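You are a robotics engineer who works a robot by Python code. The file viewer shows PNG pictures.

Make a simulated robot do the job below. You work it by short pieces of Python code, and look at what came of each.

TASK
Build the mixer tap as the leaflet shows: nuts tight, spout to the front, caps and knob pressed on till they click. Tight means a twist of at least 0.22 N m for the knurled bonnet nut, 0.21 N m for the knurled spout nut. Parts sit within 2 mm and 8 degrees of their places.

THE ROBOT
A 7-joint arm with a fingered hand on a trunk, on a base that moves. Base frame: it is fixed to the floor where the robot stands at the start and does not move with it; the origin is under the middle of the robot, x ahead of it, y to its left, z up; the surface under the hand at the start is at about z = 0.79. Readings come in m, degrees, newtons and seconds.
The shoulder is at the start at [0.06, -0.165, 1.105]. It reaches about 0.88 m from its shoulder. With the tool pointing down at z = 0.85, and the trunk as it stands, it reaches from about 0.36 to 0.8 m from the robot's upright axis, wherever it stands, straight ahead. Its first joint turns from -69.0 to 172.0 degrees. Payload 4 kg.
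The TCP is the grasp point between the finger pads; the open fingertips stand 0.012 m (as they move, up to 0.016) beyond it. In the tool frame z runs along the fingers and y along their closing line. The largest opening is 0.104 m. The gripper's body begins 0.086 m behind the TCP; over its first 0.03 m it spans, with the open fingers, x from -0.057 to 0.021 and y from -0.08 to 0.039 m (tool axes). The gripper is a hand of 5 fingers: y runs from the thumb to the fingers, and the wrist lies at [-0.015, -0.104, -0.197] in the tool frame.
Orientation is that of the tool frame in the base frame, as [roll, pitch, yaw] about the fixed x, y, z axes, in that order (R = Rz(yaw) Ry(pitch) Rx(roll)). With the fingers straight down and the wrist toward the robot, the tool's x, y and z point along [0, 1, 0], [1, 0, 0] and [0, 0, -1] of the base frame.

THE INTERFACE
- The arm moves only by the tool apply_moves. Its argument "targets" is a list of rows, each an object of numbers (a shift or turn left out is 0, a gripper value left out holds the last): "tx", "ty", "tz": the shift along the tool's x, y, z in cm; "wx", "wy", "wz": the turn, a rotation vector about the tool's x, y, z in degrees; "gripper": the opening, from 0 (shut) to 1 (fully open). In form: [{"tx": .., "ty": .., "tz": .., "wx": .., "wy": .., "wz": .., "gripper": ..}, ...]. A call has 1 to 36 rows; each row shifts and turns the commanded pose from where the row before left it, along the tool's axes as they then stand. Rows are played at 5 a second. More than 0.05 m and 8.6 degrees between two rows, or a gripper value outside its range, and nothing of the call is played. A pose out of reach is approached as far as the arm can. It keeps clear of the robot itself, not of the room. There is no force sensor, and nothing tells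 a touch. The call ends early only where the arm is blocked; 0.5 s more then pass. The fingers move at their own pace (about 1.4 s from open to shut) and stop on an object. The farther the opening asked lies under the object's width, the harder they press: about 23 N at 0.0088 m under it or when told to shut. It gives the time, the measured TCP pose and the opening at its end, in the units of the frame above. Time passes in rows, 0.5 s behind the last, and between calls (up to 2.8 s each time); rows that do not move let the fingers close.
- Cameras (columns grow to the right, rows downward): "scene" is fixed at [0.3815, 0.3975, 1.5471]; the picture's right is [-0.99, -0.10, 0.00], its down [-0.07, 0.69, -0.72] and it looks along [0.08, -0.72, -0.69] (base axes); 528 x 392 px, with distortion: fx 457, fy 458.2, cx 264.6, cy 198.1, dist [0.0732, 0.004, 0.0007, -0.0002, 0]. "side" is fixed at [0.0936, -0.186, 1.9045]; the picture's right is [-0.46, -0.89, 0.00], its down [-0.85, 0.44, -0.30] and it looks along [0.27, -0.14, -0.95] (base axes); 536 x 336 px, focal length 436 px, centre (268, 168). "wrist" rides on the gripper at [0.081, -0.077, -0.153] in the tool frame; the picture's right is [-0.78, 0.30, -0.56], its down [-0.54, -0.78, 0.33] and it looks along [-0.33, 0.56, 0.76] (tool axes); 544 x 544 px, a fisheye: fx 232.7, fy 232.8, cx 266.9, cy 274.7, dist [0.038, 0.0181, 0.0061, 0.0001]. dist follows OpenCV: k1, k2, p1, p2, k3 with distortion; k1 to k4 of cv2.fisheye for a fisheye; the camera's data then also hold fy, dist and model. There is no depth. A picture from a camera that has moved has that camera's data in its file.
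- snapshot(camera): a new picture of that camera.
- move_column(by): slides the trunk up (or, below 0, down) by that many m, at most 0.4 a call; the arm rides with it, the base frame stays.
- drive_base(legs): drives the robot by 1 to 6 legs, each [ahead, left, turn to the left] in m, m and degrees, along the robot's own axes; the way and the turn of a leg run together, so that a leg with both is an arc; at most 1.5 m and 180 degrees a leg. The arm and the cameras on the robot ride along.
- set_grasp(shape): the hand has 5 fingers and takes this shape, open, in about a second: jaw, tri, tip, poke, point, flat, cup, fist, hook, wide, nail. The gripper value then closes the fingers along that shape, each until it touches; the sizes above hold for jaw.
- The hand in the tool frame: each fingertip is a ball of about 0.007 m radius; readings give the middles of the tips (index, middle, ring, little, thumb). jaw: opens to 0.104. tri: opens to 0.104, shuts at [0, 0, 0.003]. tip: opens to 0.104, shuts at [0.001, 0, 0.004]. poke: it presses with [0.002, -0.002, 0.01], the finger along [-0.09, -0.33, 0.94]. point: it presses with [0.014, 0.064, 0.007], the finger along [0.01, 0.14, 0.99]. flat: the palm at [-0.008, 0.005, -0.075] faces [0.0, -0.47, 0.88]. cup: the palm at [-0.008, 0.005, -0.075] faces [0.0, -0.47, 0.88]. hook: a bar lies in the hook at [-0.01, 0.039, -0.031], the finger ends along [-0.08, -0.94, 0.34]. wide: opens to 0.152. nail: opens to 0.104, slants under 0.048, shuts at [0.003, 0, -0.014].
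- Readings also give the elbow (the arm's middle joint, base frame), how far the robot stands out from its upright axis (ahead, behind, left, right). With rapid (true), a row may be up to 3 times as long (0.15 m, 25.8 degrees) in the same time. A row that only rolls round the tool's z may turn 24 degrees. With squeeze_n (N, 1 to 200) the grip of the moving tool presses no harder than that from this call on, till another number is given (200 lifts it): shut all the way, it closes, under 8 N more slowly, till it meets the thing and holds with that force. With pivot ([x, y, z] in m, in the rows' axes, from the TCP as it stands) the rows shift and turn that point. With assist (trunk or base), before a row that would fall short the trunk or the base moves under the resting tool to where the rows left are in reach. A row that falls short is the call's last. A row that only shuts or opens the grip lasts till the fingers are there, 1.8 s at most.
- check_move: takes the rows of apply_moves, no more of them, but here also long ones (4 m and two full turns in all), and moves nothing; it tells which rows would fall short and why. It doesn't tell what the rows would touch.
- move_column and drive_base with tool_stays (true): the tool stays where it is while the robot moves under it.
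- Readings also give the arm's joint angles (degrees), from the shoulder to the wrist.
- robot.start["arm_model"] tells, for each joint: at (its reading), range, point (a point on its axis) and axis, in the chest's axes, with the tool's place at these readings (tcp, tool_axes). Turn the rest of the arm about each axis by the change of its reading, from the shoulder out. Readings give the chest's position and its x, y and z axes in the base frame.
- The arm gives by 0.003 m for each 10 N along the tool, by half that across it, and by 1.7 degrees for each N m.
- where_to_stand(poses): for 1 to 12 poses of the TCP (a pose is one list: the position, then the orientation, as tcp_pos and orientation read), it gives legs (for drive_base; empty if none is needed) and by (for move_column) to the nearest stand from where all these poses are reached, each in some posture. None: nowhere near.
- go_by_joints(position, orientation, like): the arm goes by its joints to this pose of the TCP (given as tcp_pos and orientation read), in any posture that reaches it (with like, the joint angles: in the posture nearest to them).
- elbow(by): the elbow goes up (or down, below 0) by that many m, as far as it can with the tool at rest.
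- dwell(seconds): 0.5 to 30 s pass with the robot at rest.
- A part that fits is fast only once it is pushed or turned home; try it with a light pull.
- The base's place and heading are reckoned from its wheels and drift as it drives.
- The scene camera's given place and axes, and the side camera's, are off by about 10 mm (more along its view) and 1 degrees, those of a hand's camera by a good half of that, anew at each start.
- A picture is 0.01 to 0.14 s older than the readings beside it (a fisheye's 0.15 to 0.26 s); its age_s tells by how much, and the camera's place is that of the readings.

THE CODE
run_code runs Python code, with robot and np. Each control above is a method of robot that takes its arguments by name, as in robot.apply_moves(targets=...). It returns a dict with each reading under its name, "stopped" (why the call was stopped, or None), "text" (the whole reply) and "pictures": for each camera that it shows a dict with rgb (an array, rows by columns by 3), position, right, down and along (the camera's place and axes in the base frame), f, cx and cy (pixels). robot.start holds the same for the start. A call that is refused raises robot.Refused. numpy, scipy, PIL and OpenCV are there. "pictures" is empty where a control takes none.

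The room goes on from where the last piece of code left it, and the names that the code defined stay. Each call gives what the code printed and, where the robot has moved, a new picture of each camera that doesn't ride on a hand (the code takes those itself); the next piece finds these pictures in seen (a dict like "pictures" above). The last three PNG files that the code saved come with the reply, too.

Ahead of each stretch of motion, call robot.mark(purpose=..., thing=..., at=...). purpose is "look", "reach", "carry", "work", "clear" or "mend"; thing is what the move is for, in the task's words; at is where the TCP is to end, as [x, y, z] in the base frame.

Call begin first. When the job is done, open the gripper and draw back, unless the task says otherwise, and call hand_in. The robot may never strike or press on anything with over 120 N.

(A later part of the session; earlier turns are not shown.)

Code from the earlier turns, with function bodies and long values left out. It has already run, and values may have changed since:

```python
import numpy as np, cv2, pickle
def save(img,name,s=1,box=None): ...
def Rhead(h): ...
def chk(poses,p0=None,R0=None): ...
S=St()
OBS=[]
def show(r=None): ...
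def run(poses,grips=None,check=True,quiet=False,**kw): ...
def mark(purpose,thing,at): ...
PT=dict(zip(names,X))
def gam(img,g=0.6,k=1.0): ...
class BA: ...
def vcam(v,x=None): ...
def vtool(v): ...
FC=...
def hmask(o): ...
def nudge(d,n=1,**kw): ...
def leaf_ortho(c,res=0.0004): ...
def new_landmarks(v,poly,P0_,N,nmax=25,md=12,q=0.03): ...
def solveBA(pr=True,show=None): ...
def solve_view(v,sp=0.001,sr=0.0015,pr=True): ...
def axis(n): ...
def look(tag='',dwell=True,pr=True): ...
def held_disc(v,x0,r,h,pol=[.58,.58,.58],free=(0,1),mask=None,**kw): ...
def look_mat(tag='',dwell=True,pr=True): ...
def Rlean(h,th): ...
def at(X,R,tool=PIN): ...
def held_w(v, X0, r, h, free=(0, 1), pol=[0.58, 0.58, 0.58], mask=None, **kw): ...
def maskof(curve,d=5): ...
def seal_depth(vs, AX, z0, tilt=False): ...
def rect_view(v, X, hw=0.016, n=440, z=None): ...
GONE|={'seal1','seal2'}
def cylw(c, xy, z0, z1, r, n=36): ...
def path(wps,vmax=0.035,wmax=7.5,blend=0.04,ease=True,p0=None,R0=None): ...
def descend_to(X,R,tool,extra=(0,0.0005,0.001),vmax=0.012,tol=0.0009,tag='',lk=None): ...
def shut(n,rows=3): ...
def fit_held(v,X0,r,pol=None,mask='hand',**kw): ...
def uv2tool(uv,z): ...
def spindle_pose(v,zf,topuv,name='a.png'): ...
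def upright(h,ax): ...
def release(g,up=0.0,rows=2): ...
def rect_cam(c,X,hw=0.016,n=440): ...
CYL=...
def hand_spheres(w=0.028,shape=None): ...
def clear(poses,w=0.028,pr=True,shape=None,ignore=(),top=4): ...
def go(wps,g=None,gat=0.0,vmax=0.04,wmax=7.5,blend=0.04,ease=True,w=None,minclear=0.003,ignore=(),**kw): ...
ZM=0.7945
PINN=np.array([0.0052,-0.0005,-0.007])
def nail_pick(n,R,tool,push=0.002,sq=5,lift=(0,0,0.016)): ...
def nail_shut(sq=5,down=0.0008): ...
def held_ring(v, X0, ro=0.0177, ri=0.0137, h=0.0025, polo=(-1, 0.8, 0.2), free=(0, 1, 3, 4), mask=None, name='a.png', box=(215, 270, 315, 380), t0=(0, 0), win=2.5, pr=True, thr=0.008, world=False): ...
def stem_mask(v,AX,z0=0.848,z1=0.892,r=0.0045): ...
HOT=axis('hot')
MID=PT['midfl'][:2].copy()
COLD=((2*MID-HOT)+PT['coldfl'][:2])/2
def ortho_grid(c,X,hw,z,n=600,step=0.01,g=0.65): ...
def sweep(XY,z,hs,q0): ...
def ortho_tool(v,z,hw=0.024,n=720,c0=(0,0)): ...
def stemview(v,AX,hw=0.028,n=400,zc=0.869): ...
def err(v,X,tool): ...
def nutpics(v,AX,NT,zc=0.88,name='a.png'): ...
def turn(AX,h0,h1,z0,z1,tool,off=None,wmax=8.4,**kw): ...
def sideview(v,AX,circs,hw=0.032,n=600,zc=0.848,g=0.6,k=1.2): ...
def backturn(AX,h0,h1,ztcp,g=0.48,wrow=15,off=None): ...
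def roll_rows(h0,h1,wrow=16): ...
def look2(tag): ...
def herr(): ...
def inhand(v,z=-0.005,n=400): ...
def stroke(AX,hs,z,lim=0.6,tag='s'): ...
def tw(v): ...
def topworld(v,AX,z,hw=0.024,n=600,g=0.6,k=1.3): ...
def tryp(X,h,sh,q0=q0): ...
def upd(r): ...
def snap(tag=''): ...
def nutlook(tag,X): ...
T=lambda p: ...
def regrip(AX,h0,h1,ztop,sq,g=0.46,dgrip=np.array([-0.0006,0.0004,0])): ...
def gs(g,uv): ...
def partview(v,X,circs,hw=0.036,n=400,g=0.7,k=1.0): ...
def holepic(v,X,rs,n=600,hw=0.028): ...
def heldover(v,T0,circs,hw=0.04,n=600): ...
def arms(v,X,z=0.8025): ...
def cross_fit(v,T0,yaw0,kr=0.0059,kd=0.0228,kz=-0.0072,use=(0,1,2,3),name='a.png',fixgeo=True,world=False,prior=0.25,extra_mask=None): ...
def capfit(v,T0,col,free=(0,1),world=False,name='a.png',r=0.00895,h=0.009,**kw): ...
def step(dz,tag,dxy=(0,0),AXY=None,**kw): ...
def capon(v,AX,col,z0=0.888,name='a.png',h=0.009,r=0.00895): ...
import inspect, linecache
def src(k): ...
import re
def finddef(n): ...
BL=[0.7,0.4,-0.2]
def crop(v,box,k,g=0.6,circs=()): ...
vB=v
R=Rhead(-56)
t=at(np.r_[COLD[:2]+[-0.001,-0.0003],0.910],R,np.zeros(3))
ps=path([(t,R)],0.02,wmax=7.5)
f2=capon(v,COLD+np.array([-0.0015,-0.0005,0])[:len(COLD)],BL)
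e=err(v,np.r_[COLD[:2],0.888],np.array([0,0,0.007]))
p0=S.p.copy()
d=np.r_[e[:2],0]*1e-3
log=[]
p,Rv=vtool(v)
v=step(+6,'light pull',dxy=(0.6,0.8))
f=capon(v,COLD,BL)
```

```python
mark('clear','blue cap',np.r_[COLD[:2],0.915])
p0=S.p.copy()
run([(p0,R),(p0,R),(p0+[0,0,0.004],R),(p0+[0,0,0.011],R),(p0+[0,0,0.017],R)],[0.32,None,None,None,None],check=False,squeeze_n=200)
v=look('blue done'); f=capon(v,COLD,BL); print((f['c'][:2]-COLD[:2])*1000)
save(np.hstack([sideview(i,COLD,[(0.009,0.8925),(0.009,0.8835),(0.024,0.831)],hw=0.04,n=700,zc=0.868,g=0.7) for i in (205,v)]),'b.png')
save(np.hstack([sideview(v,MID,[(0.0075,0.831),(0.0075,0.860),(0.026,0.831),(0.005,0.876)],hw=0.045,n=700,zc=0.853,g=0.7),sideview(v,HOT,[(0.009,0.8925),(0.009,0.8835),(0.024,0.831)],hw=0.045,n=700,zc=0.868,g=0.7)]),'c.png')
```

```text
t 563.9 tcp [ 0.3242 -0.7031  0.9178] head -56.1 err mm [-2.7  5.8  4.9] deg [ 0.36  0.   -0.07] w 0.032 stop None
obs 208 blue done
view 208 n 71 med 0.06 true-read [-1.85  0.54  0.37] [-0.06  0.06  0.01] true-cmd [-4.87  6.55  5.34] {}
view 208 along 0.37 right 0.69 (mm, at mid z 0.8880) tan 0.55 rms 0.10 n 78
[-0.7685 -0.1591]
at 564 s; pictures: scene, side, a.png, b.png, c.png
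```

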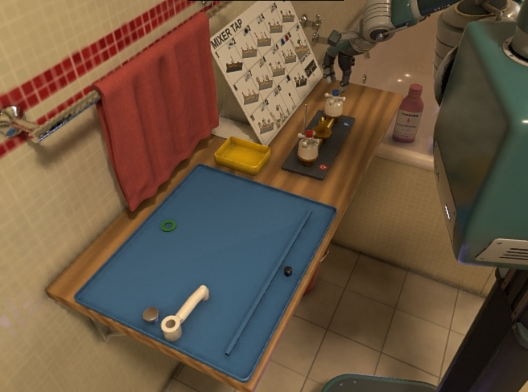

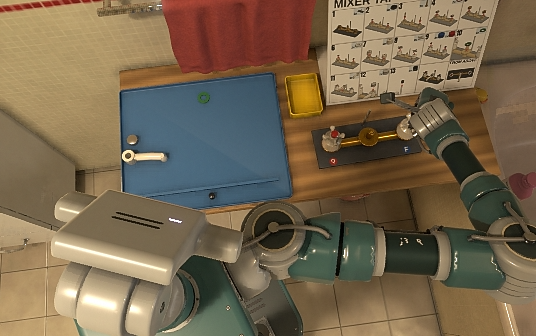

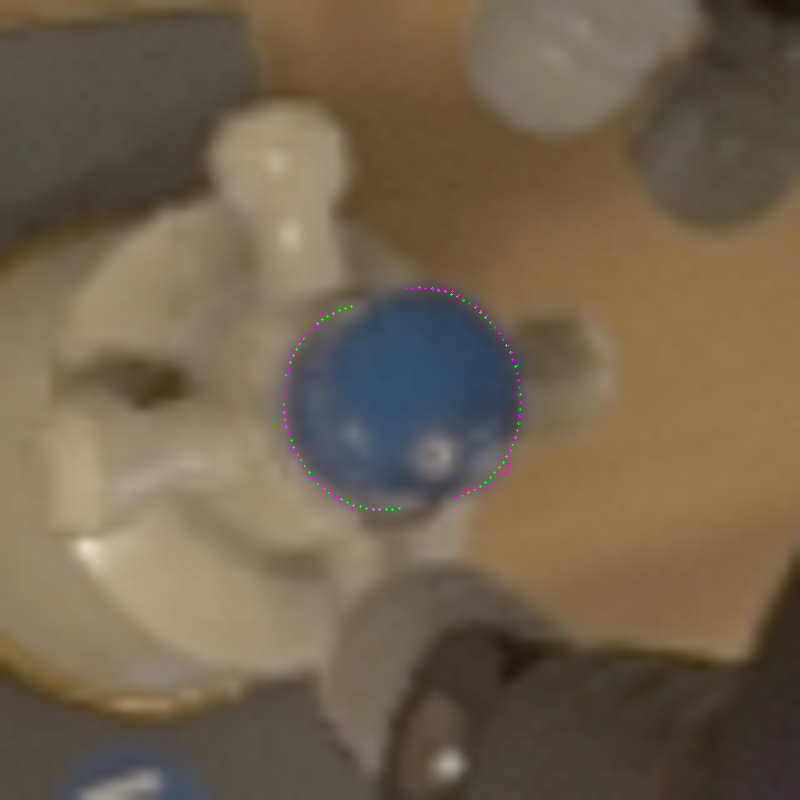

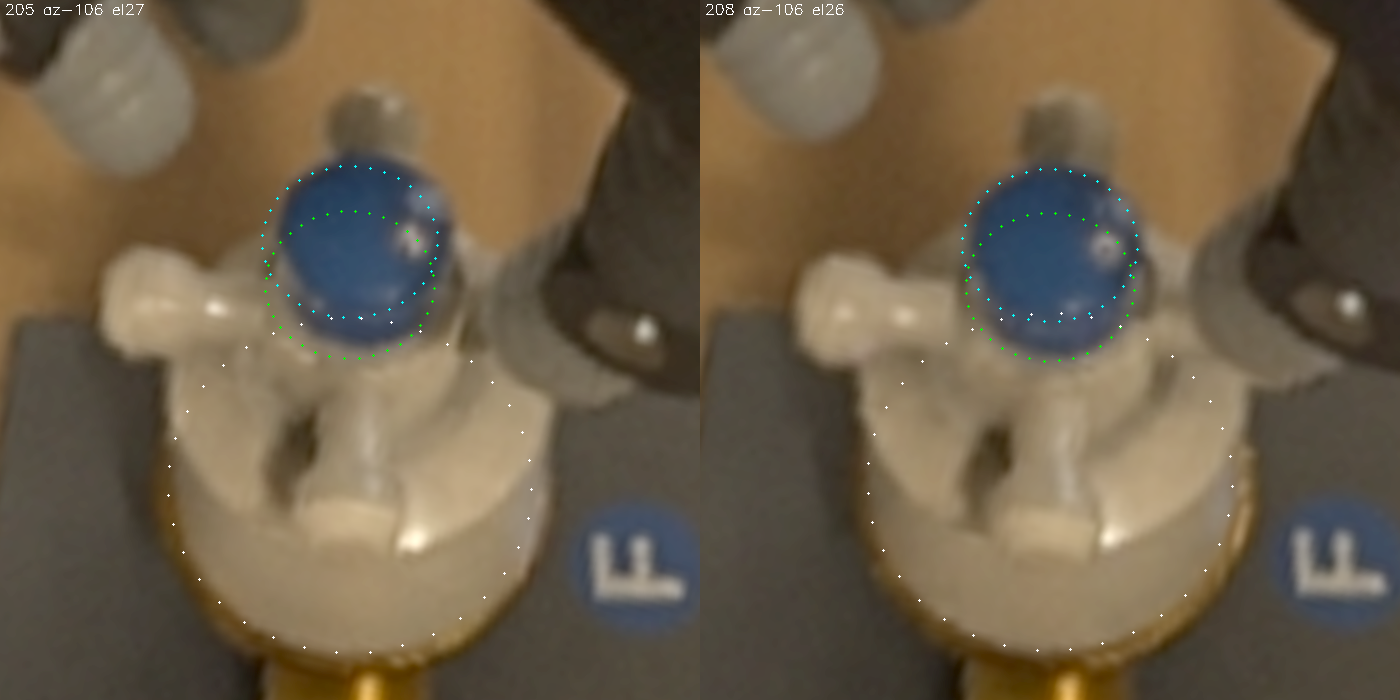

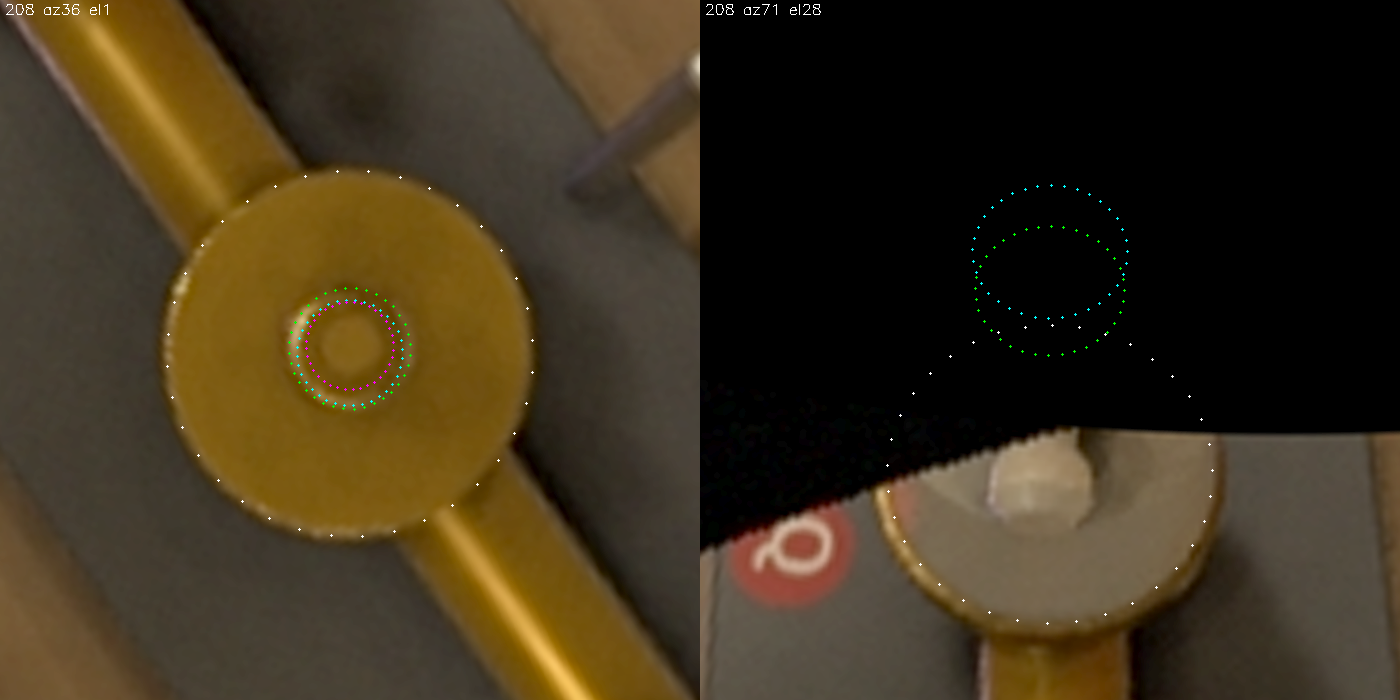

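```python
CYL['coldcap']=(COLD[0],COLD[1],0.009,0.894)
ks=sorted([k for k in linecache.cache if k.startswith('code')],key=lambda s:int(re.sub(r'\D','',s) or 0))
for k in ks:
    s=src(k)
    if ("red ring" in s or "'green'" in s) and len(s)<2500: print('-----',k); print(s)
L=leaf_ortho(vcam(196)); print(L.shape)
save(gam(L,0.8),'a.png')
```

```text
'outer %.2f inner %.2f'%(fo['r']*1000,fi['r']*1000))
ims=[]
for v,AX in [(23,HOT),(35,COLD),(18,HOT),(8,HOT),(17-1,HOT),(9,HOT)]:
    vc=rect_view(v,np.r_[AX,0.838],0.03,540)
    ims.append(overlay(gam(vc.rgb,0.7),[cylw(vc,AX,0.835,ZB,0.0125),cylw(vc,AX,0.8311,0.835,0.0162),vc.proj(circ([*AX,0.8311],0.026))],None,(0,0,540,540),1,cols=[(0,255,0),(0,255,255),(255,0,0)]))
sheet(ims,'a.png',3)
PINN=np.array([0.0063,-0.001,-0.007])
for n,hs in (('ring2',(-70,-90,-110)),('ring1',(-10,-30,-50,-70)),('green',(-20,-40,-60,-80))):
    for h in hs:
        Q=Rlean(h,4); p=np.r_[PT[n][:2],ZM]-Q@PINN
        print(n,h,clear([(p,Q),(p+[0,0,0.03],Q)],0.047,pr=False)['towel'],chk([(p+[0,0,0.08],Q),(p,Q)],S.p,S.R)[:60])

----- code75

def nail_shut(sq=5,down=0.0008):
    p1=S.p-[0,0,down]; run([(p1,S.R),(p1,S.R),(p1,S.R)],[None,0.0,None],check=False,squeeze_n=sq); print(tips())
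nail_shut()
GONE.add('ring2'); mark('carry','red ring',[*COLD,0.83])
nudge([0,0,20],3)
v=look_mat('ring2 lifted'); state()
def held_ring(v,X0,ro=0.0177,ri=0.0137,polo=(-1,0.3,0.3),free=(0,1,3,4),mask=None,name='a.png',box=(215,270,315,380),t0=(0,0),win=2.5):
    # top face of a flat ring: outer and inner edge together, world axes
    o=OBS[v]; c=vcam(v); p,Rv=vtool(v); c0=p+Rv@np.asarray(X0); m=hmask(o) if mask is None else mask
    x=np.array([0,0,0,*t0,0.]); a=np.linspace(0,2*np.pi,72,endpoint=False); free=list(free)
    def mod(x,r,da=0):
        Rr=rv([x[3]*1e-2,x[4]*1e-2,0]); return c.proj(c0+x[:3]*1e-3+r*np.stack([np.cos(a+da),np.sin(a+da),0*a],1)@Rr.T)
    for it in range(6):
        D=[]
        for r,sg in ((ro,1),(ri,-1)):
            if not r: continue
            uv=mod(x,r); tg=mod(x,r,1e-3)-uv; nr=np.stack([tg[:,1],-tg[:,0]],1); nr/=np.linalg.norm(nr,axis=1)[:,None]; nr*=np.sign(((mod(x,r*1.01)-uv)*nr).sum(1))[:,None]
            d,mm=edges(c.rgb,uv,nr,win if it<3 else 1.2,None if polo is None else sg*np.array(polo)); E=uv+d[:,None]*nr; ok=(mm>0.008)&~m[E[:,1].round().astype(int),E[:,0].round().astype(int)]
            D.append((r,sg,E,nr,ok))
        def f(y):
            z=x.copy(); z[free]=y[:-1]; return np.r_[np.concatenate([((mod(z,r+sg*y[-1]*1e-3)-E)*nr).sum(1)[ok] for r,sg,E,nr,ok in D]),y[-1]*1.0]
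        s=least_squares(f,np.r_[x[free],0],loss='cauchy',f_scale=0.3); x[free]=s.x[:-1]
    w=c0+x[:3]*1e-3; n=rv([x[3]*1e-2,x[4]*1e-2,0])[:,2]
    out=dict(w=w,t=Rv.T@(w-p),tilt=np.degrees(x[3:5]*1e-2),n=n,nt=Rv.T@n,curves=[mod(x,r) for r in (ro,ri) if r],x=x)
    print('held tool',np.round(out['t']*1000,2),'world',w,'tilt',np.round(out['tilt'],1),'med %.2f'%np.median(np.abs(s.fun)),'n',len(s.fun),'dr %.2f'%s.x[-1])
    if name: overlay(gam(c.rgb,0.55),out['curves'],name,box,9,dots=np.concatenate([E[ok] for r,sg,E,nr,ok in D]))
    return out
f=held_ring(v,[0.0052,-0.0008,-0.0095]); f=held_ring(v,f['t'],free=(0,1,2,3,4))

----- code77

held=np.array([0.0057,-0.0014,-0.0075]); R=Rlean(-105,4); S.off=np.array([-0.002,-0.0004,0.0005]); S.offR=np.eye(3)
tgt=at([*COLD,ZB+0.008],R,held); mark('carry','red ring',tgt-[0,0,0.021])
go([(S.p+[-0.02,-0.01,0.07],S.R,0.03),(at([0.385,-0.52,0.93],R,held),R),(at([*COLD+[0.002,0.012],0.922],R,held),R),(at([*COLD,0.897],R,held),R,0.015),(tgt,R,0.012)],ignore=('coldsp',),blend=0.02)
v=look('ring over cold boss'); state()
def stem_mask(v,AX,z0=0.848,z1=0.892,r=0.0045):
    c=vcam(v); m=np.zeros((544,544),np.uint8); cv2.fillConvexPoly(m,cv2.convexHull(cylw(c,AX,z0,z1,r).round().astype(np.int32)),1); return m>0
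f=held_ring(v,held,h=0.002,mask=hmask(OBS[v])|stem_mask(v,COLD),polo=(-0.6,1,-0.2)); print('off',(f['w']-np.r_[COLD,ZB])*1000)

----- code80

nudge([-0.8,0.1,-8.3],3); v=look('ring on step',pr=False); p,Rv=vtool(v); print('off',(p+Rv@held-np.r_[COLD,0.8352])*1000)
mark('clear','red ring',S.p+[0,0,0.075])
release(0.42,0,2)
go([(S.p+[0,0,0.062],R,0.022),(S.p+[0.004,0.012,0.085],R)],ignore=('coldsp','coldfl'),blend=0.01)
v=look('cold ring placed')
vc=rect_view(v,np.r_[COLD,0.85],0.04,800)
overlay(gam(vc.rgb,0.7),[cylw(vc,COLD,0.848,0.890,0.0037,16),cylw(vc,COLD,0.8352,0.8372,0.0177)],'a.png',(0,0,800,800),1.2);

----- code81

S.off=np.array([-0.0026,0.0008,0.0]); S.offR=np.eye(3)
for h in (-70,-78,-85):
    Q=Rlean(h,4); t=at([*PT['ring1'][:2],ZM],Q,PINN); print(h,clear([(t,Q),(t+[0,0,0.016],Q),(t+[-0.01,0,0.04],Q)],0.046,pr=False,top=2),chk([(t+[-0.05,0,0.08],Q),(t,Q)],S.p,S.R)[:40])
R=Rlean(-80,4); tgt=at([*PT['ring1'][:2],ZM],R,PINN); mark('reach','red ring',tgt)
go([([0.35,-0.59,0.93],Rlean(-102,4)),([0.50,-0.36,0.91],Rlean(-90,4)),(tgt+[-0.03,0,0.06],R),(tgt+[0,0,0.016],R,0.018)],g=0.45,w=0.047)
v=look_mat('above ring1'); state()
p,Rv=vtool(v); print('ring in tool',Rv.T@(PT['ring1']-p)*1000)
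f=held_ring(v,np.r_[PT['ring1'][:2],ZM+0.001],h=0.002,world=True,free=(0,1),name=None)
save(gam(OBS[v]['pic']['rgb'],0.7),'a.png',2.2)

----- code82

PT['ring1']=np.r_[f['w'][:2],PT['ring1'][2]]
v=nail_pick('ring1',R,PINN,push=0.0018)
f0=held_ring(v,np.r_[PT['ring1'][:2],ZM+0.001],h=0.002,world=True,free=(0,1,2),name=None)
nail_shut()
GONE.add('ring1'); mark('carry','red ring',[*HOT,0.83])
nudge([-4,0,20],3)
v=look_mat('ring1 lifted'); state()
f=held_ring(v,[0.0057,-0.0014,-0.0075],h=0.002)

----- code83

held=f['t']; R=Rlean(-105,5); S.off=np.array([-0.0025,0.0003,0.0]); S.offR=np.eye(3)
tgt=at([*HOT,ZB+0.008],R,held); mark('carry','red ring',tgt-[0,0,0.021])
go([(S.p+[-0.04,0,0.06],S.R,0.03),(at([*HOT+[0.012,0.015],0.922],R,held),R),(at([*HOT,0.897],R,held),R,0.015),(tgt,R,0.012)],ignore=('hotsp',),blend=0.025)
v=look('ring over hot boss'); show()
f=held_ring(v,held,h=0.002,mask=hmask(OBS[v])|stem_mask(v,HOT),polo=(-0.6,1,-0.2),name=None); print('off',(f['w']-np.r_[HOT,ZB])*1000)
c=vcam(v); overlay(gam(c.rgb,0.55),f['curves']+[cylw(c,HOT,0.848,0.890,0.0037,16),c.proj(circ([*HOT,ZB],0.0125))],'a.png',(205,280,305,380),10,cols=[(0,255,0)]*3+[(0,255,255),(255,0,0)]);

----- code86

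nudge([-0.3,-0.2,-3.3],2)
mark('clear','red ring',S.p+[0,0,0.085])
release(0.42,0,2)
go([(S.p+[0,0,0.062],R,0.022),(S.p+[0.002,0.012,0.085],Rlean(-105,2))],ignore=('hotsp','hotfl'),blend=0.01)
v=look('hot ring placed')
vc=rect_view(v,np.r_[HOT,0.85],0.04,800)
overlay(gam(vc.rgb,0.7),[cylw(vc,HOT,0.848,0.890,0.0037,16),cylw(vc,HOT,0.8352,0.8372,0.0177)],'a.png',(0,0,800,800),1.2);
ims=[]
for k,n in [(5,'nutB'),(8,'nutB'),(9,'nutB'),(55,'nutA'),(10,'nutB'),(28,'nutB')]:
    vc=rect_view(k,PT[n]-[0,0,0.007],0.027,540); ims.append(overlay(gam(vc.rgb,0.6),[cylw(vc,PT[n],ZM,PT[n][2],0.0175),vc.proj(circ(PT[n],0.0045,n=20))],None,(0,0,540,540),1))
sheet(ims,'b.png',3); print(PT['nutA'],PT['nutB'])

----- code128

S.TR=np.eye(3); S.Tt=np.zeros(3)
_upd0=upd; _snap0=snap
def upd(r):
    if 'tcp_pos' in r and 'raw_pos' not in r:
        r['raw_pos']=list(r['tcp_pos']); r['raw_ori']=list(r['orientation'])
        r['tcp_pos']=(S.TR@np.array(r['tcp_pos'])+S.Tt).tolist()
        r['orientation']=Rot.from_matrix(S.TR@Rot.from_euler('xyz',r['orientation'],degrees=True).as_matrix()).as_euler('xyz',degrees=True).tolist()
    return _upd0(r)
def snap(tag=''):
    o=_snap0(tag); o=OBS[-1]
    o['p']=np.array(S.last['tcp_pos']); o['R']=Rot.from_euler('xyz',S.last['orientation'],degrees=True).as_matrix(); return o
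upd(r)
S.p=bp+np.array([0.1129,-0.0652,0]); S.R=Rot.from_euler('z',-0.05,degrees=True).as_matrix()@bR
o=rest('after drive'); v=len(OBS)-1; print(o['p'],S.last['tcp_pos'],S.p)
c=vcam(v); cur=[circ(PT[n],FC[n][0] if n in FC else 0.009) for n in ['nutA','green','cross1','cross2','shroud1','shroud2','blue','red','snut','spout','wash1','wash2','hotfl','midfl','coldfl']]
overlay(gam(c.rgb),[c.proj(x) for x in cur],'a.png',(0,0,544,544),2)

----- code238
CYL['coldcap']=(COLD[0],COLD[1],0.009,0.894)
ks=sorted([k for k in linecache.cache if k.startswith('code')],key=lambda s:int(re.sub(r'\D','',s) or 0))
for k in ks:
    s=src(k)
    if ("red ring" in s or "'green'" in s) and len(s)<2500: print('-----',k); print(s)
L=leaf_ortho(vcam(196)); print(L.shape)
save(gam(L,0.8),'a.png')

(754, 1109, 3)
at 564 s; pictures: a.png
```

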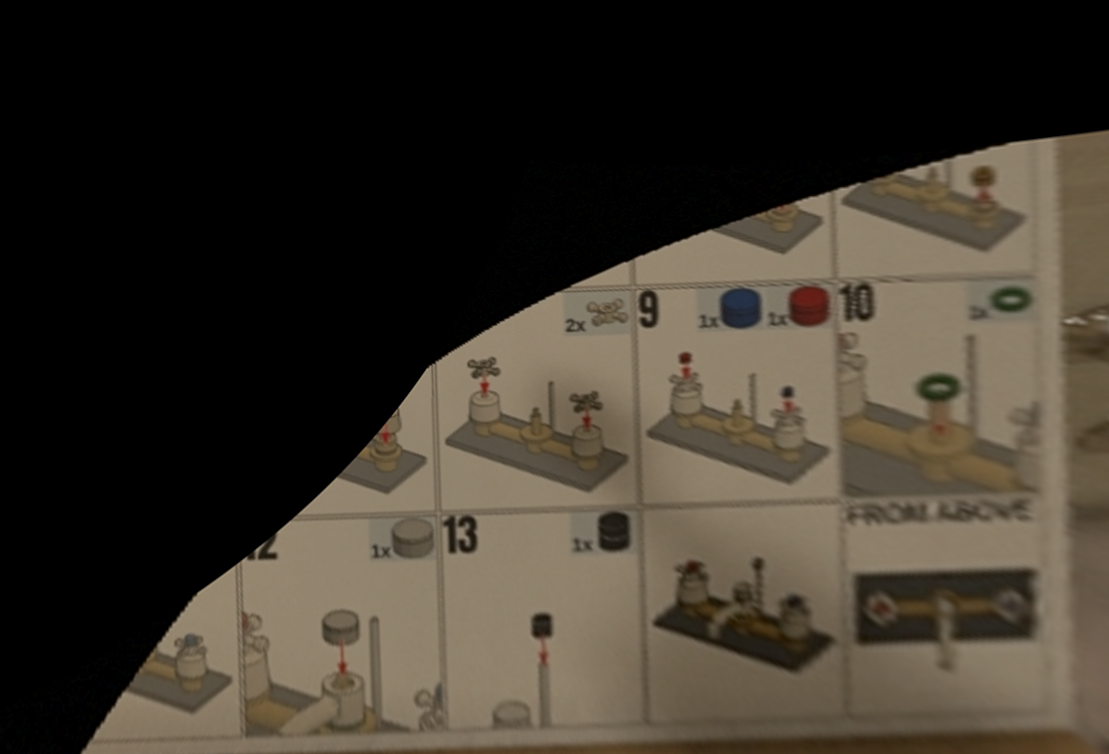

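```python
cs=[(0.0075,0.831),(0.0075,0.860),(0.0045,0.876),(0.017,0.834)]
save(np.hstack([sideview(i,MID,cs,hw=0.036,n=560,zc=0.853,g=0.7) for i in (174,189,196)]),'a.png')
print(FC['green'],PT['green'],PINN)
# views that see the green ring best
sc=[]
for i,o in enumerate(OBS):
    try:
        c=vcam(i); u=c.proj(PT['green'][None])[0]; d=np.linalg.norm(c.p-PT['green'])
        if np.hypot(*(u-272))<240 and not hmask(o)[int(u[1]),int(u[0])]: sc.append((round(d,3),i))
    except Exception as e: pass
print(sorted(sc)[:12])
save(np.hstack([partview(i,PT['green'],[],hw=0.025,n=500) for d,i in sorted(sc)[:3]]),'b.png')
```

```text
(0.0165, 0.003, [0, -0.4, 1]) [ 0.675  -0.2743  0.7956] [ 0.0052 -0.0005 -0.007 ]
[(np.float64(0.169), 17), (np.float64(0.169), 18), (np.float64(0.176), 22), (np.float64(0.23), 30), (np.float64(0.23), 165), (np.float64(0.231), 29), (np.float64(0.231), 164), (np.float64(0.245), 163), (np.float64(0.255), 28), (np.float64(0.27), 151), (np.float64(0.288), 150), (np.float64(0.304), 193)]
at 564 s; pictures: a.png, b.png
```

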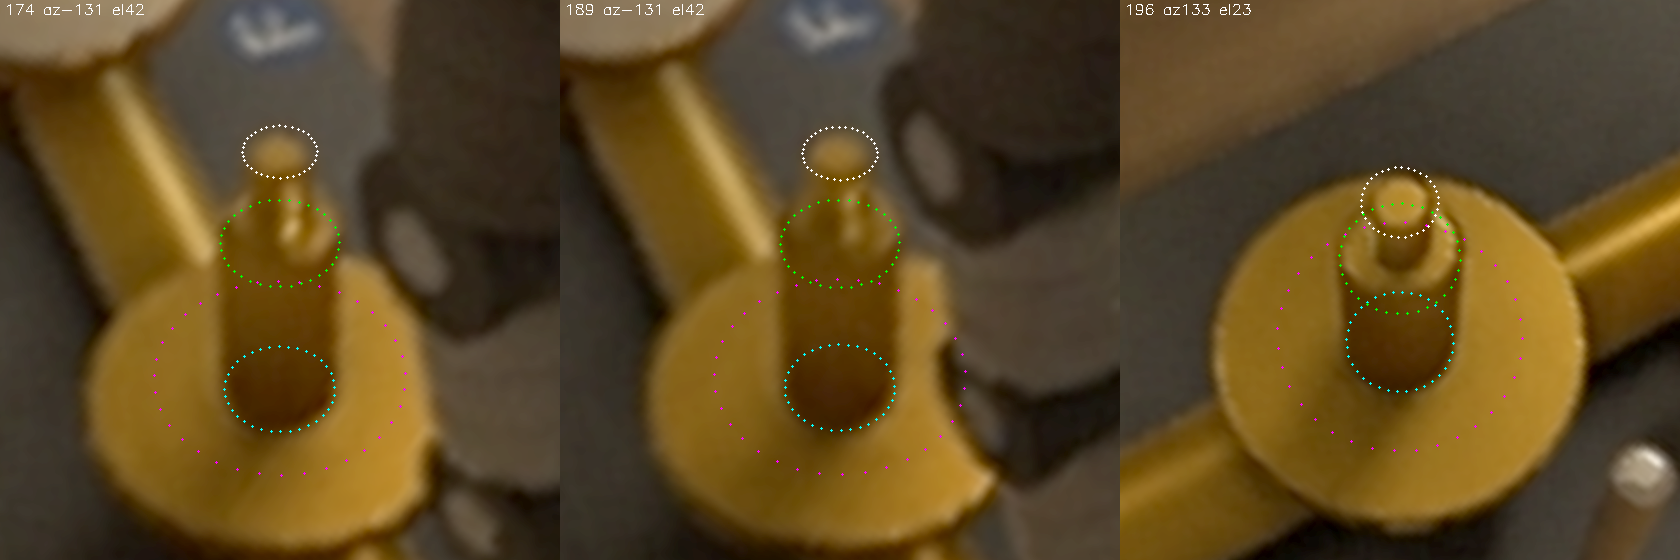

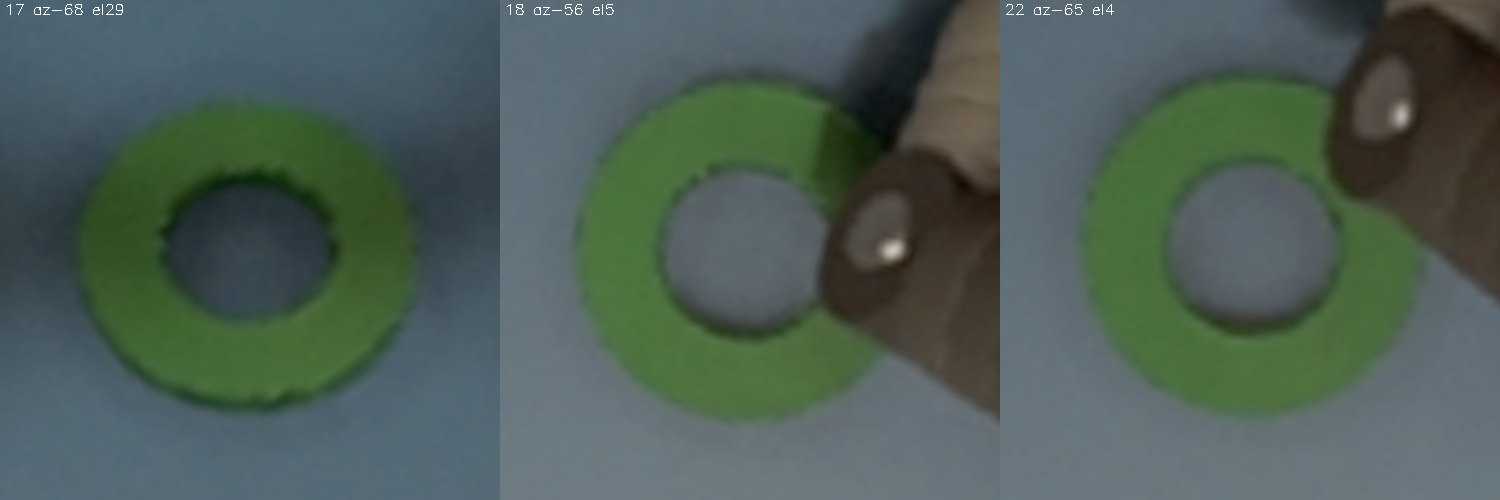

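```python
PINN=np.array([0.0055,-0.0007,-0.007]); S.offR=np.eye(3)
CYL['spig']=(MID[0],MID[1],0.008,0.862); CYL['spigtip']=(MID[0],MID[1],0.004,0.877)
for ln in (5,8):
  for h in (-70,-80,-90,-100):
    Q=Rlean(h,ln); t=np.r_[PT['green'][:2],ZM]-Q@PINN; print('pick',ln,h,clear([(t,Q),(t+[0,0,0.016],Q),(t+[-0.015,0,0.04],Q)],0.046,pr=False,top=2,shape='nail'),chk([(t+[-0.05,0,0.08],Q),(t,Q)],S.p,S.R)[:40])
for ln in (5,8):
  for h in (-80,-95,-108,-120,-135):
    Q=Rlean(h,ln); t=np.r_[MID[:2],0.8315]-Q@np.array([0.0057,-0.0014,-0.0075]); print('place',ln,h,clear([(t+[0,0,z],Q) for z in np.arange(0,0.05,0.005)],0.044,pr=False,top=4,shape='nail',ignore=('midfl',)))
```

```text
pick 5 -70 {'towel': (0.0023, 'k1'), 'spout4': (0.1265, 'wrist')} every row is in reach
pick 5 -80 {'towel': (0.0077, 'k1'), 'spout4': (0.1264, 'wrist')} every row is in reach
pick 5 -90 {'towel': (0.0136, 'k1'), 'spout4': (0.1297, 'wrist')} every row is in reach
pick 5 -100 {'towel': (0.005, 'cam'), 'spout4': (0.1362, 'wrist')} every row is in reach
pick 8 -70 {'towel': (0.0055, 'k1'), 'spout4': (0.124, 'wrist')} every row is in reach
pick 8 -80 {'towel': (0.0113, 'k1'), 'spout4': (0.1223, 'wrist')} every row is in reach
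pick 8 -90 {'towel': (0.0173, 'k1'), 'spout4': (0.1242, 'wrist')} every row is in reach
pick 8 -100 {'towel': (0.0071, 'cam'), 'spout4': (0.1295, 'wrist')} every row is in reach
place 5 -80 {'spig': (0.0012, 'm'), 'spigtip': (0.0052, 'm'), 'coldcr': (0.0182, 'PIP'), 'coldsh': (0.0242, 'PIP')}
place 5 -95 {'spig': (0.0012, 'm'), 'spigtip': (0.0052, 'm'), 'coldcr': (0.0121, 'PIP'), 'hotcr': (0.0159, 'thb')}
place 5 -108 {'spig': (0.0012, 'm'), 'spigtip': (0.0052, 'm'), 'hotcr': (0.0114, 'thb'), 'coldcr': (0.0118, 'PIP')}
place 5 -120 {'spig': (0.0012, 'm'), 'spigtip': (0.0052, 'm'), 'hotcr': (0.0102, 'thb'), 'coldcr': (0.0158, 'PIP')}
place 5 -135 {'spig': (0.0012, 'm'), 'spigtip': (0.0052, 'm'), 'hotcr': (0.0132, 'thb'), 'hotsh': (0.0237, 'IP')}
place 8 -80 {'spig': (0.0024, 'm'), 'spigtip': (0.0064, 'm'), 'coldcr': (0.0167, 'k2'), 'coldsh': (0.023, 'PIP')}
place 8 -95 {'spig': (0.0024, 'm'), 'spigtip': (0.0064, 'm'), 'coldcr': (0.0115, 'PIP'), 'hotcr': (0.0173, 'thb')}
place 8 -108 {'spig': (0.0024, 'm'), 'spigtip': (0.0064, 'm'), 'hotcr': (0.0116, 'thb'), 'coldcr': (0.012, 'PIP')}
place 8 -120 {'spig': (0.0024, 'm'), 'spigtip': (0.0064, 'm'), 'hotcr': (0.0094, 'thb'), 'coldcr': (0.0166, 'PIP')}
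place 8 -135 {'spig': (0.0024, 'm'), 'spigtip': (0.0064, 'm'), 'hotcr': (0.0112, 'thb'), 'hotcap': (0.0226, 'body')}
at 564 s; pictures: scene, side
```

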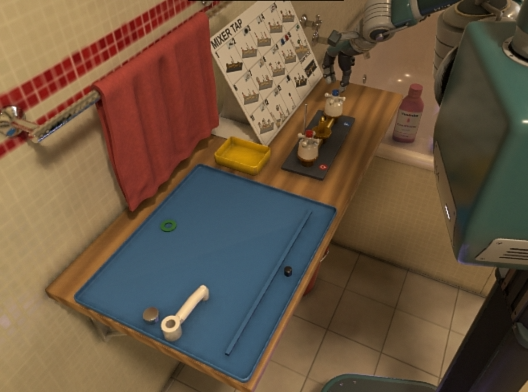

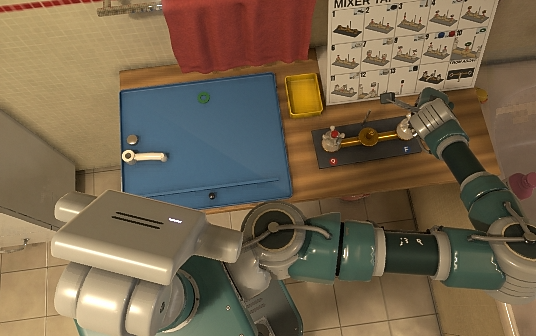

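```python
R=Rlean(-88,7)
S.off=np.array([-0.006,0.0055,0.0062]); S.offR=np.eye(3)
tgt=at([*PT['green'][:2],ZM],R,PINN); mark('reach','green ring',tgt+S.off)
upd(robot.set_grasp(shape='nail'))
wps=[(np.array([0.365,-0.61,0.93]),Rlean(-66,2)),(np.array([0.44,-0.48,0.925]),Rlean(-78,4)),(tgt+[-0.04,-0.003,0.055],R),(tgt+[0,0,0.016],R,0.018)]
ps=path(wps,0.045); clear(ps,0.05,top=5); print(chk(ps,S.p,S.R),len(ps))
go(wps,vmax=0.045,g=0.44,w=0.05)
v=look_mat('above green'); show()
p,Rv=vtool(v); print('ring in tool',Rv.T@(PT['green']-p)*1000,OBS[v]['tips'][[0,4]]*1000)
GR=(0.3,-1,0.9)
f=held_ring(v,np.r_[PT['green'][:2],ZM+0.001],ro=0.017,ri=0.0089,h=0.002,polo=GR,world=True,free=(0,1),box=(190,280,300,390))
```

```text
{'towel': (0.009, 'k1'), 'rod': (0.0355, 'tipI'), 'coldcap': (0.0364, 'tipI'), 'hotcap': (0.0405, 'tipT'), 'coldcr': (0.0408, 'tipI')}
every row is in reach 17
close: {'towel': (0.009, 'k1')}
t 569.8 tcp [ 0.6701 -0.2739  0.8035] head -87.9 err mm [-6.3  6.8  6.8] deg [0.1  0.   0.14] w 0.0458 stop None
obs 209 above green
view 209 n 2 med 0.03 true-read [-0.89 -0.23 -0.63] [ 0.04 -0.07 -0.32] true-cmd [-6.97  6.53  6.28] {'green': [0.0, -0.0], 'C': [-0.0, 0.1]}
t 570.3 tcp [ 0.6703 -0.2739  0.8036] head -87.9 err mm [-6.1  6.8  6.9] deg [ 0.1  -0.1   0.14] w 0.0458 stop None
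ring in tool [4.5782 0.3658 7.9643] [[  1.5  30.2 -14.4]
 [  0.8 -31.6 -14.7]]
held tool [4.   0.51 8.03] world [ 0.6744 -0.2745  0.7955] tilt [0. 0.] med 0.33 n 139 dr 0.05
at 570 s; pictures: scene, side, a.png
```

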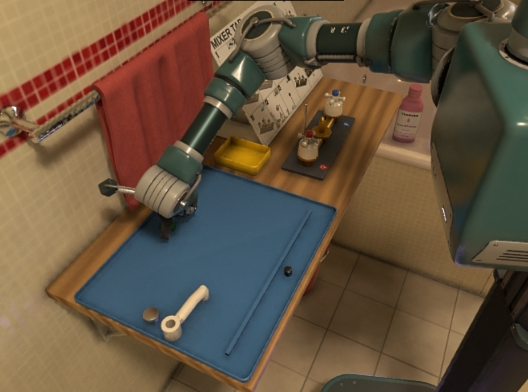

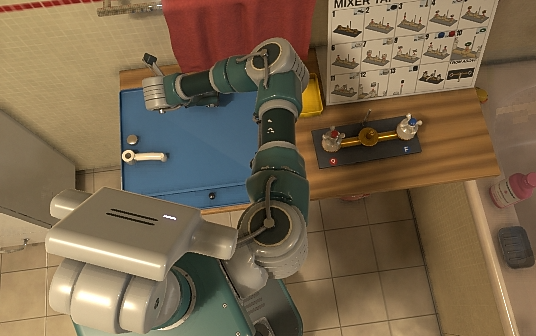

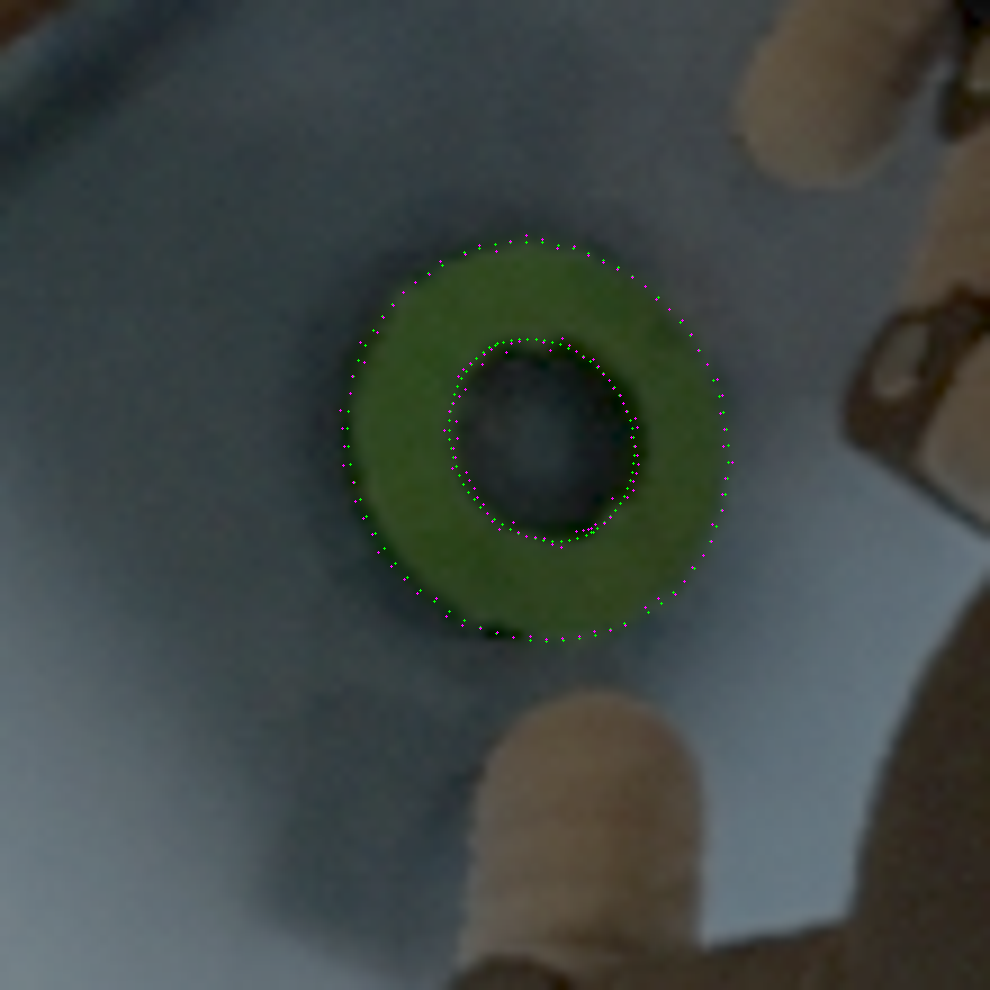

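```python
for i,o in enumerate(OBS):
    t=o.get('tag') or ''
    if 'ring' in t or 'wash' in t: print(i,t,np.round(o['tips'][[0,4]]*1000,1).tolist())
```

```text
48 above ring2 [[1.4, 31.8, -13.9], [0.6, -31.3, -14.6]]
49 ring2 touch [[1.4, 31.8, -13.9], [1.5, -31.2, -15.1]]
50 ring2 lifted [[2.7, 20.4, -12.5], [2.3, -24.4, -15.3]]
51 ring over cold boss [[2.7, 20.4, -12.5], [2.0, -23.9, -14.4]]
52 ring on boss [[2.7, 20.4, -12.5], [2.0, -23.9, -14.4]]
53 ring on step [[1.6, 21.1, -13.7], [2.0, -23.9, -14.4]]
54 cold ring placed [[1.0, 28.6, -14.2], [0.7, -30.6, -14.4]]
55 above ring1 [[1.1, 29.5, -14.0], [1.3, -30.9, -13.9]]
56 ring1 touch [[1.1, 29.5, -14.0], [1.2, -31.0, -16.0]]
57 ring1 lifted [[1.8, 21.5, -13.0], [2.3, -23.8, -14.7]]
58 ring over hot boss [[1.8, 21.5, -13.0], [0.6, -24.0, -15.1]]
59 ring on hot boss [[1.8, 21.5, -13.0], [0.6, -24.0, -15.1]]
60 ring on hot boss 2 [[1.8, 21.5, -13.0], [0.6, -24.0, -15.1]]
61 hot ring placed [[1.2, 29.1, -12.9], [1.1, -29.8, -14.4]]
127 above wash1 [[1.8, 21.3, -14.0], [1.4, -22.3, -14.2]]
128 wash1 touch [[1.5, 21.0, -13.8], [1.4, -22.3, -14.2]]
129 wash1 lifted [[2.5, 13.7, -14.1], [3.6, -15.0, -15.7]]
130 wash1 over hot [[3.1, 12.3, -12.9], [3.6, -15.0, -15.7]]
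131 wash1 at tip [[3.1, 12.3, -12.9], [3.6, -15.0, -15.7]]
132 wash1 on stem [[3.1, 12.3, -12.9], [3.6, -15.0, -15.7]]
133 wash1 on nut [[3.1, 12.3, -12.9], [3.6, -15.0, -15.7]]
134 wash1 placed [[2.1, 22.0, -14.1], [2.3, -22.6, -15.1]]
135 above wash2 [[4.0, 8.8, -13.7], [3.0, -9.3, -14.8]]
136 on wash2 [[4.0, 8.8, -13.7], [3.0, -9.3, -14.8]]
137 above wash2 b [[1.7, 22.2, -13.9], [1.9, -22.4, -15.4]]
138 wash2 touch [[2.3, 20.5, -13.8], [1.9, -22.4, -15.4]]
139 wash2 over cold [[3.3, 12.8, -14.2], [1.5, -16.5, -13.9]]
140 wash2 at tip [[3.3, 12.8, -14.2], [1.5, -16.5, -13.9]]
141 wash2 at tip 2 [[3.3, 12.8, -14.2], [1.5, -16.5, -13.9]]
142 wash2 on stem [[3.3, 12.8, -14.2], [1.5, -16.5, -13.9]]
143 wash2 placed [[2.4, 21.4, -12.9], [2.2, -22.0, -15.3]]
160 cross2 entering [[0.0, 15.3, 3.9], [0.4, -18.3, 2.9]]
167 cross1 entering [[1.1, 15.3, 3.9], [1.1, -17.8, 2.5]]
at 570 s; pictures: none, as the robot has not moved
```

```python
PINN=np.array([0.0048,-0.0007,-0.007])
PT['green']=np.r_[0.6747,-0.2744,PT['green'][2]]
v=nail_pick('green',R,PINN,push=0.0018)
f0=held_ring(v,np.r_[PT['green'][:2],ZM+0.001],ro=0.017,ri=0.0089,h=0.002,polo=GR,world=True,free=(0,1,2),name='b.png')
print(OBS[v]['tips'][[0,4]]*1000)
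```

```text
close: {'towel': (0.0066, 'k1')}
t 571.4 tcp [ 0.6722 -0.2752  0.7878] head -87.9 err mm [-5.6  6.5  8.9] deg [ 0.1  -0.1   0.14] w 0.0458 stop None
obs 210 green touch
part in tool [ 3.232  -0.503  -6.6646] true-cmd [-5.4655  6.7854  8.6145]
held tool [ 2.75 -0.19 -6.29] world [ 0.6743 -0.2747  0.7941] tilt [0. 0.] med 0.29 n 136 dr 0.04
[[  1.5  30.2 -14.4]
 [  1.3 -30.6 -14.7]]
at 572 s; pictures: scene, side, b.png
```

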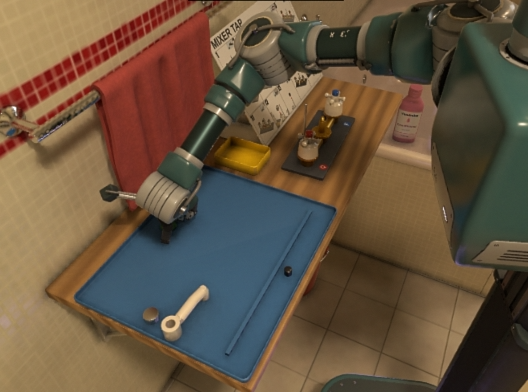

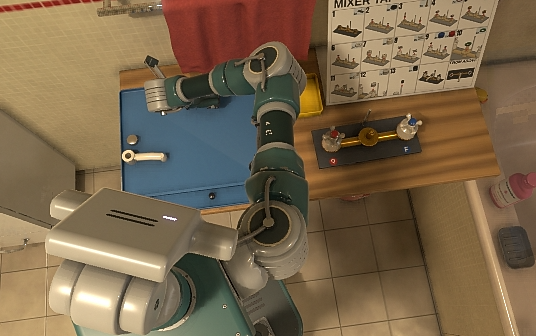

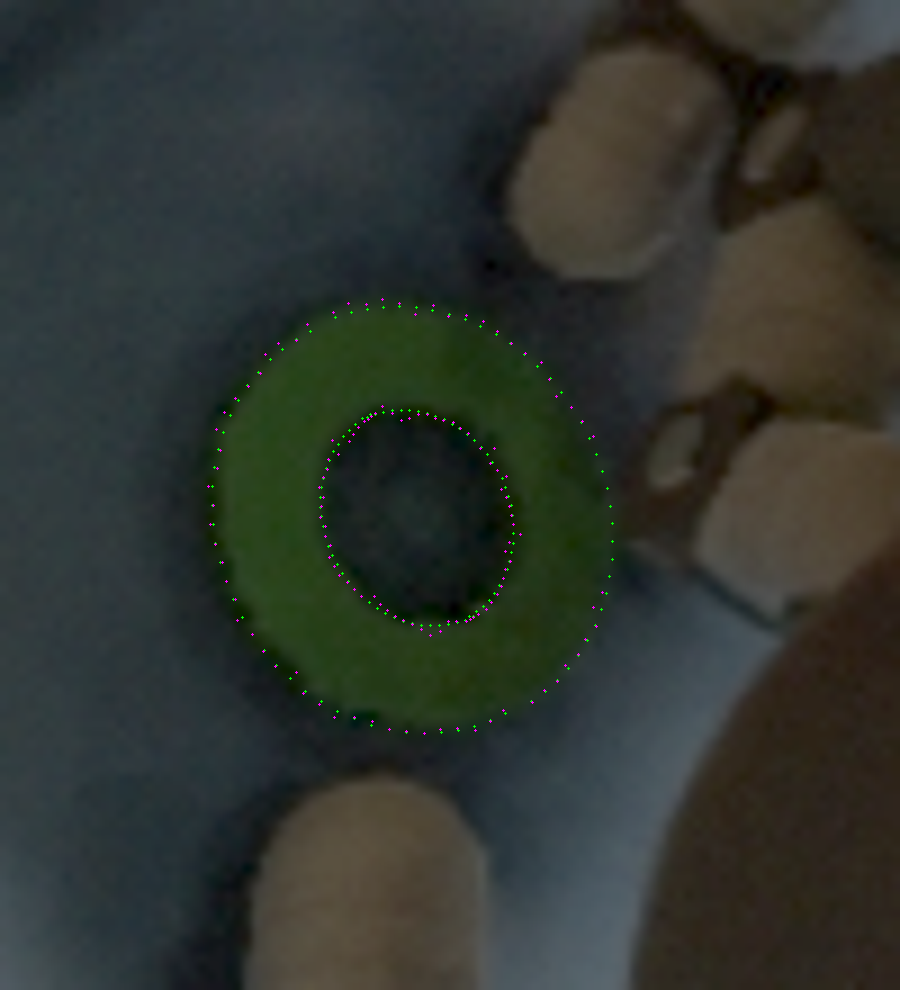

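```python
dx=R[:,0].copy(); dx[2]=0; dx/=np.linalg.norm(dx)
p1=S.p-dx*0.0019+[0,0,0.001]; run([(p1,R)],check=False,quiet=True)
nail_shut(5,0.0016)
GONE.add('green'); mark('carry','green ring',[*MID[:2],0.8245])
nudge([-6,0,20],3)
v=look_mat('green lifted'); print(OBS[v]['tips'][[0,4]]*1000,S.last['width'])
f=held_ring(v,[0.0045,-0.0014,-0.0075],ro=0.017,ri=0.0089,h=0.002,polo=GR)
f=held_ring(v,f['t'],ro=0.017,ri=0.0089,h=0.002,polo=GR,free=(0,1,2,3,4),name=None)
```

```text
t 573.8 tcp [ 0.6704 -0.274   0.7871] head -87.7 err mm [-5.5  7.8  8.8] deg [ 0.4  -0.19  0.28] w 0.027 stop None
[[  1.8  19.  -13.3]
 [  1.7 -24.2 -14.5]]
t 574.9 tcp [ 0.6644 -0.2763  0.8055] head -87.8 err mm [-5.5  5.5  7.2] deg [ 0.2  -0.09  0.15] w 0.028 stop None
obs 211 green lifted
view 211 n 0 med 0.00 true-read [0. 0. 0.] [0. 0. 0.] true-cmd [-5.37  5.79  7.13] {}
[[  3.2  18.9 -14. ]
 [  1.3 -23.3 -15. ]] 0.028
held tool [ 6.87 -1.71 -7.2 ] world [ 0.6704 -0.2741  0.8134] tilt [-0.  -3.6] med 0.24 n 120 dr 0.19
held tool [ 5.43  0.04 -3.97] world [ 0.6694 -0.2759  0.81  ] tilt [0.3 0.5] med 0.22 n 123 dr 0.32
at 575 s; pictures: scene, side, a.png
```

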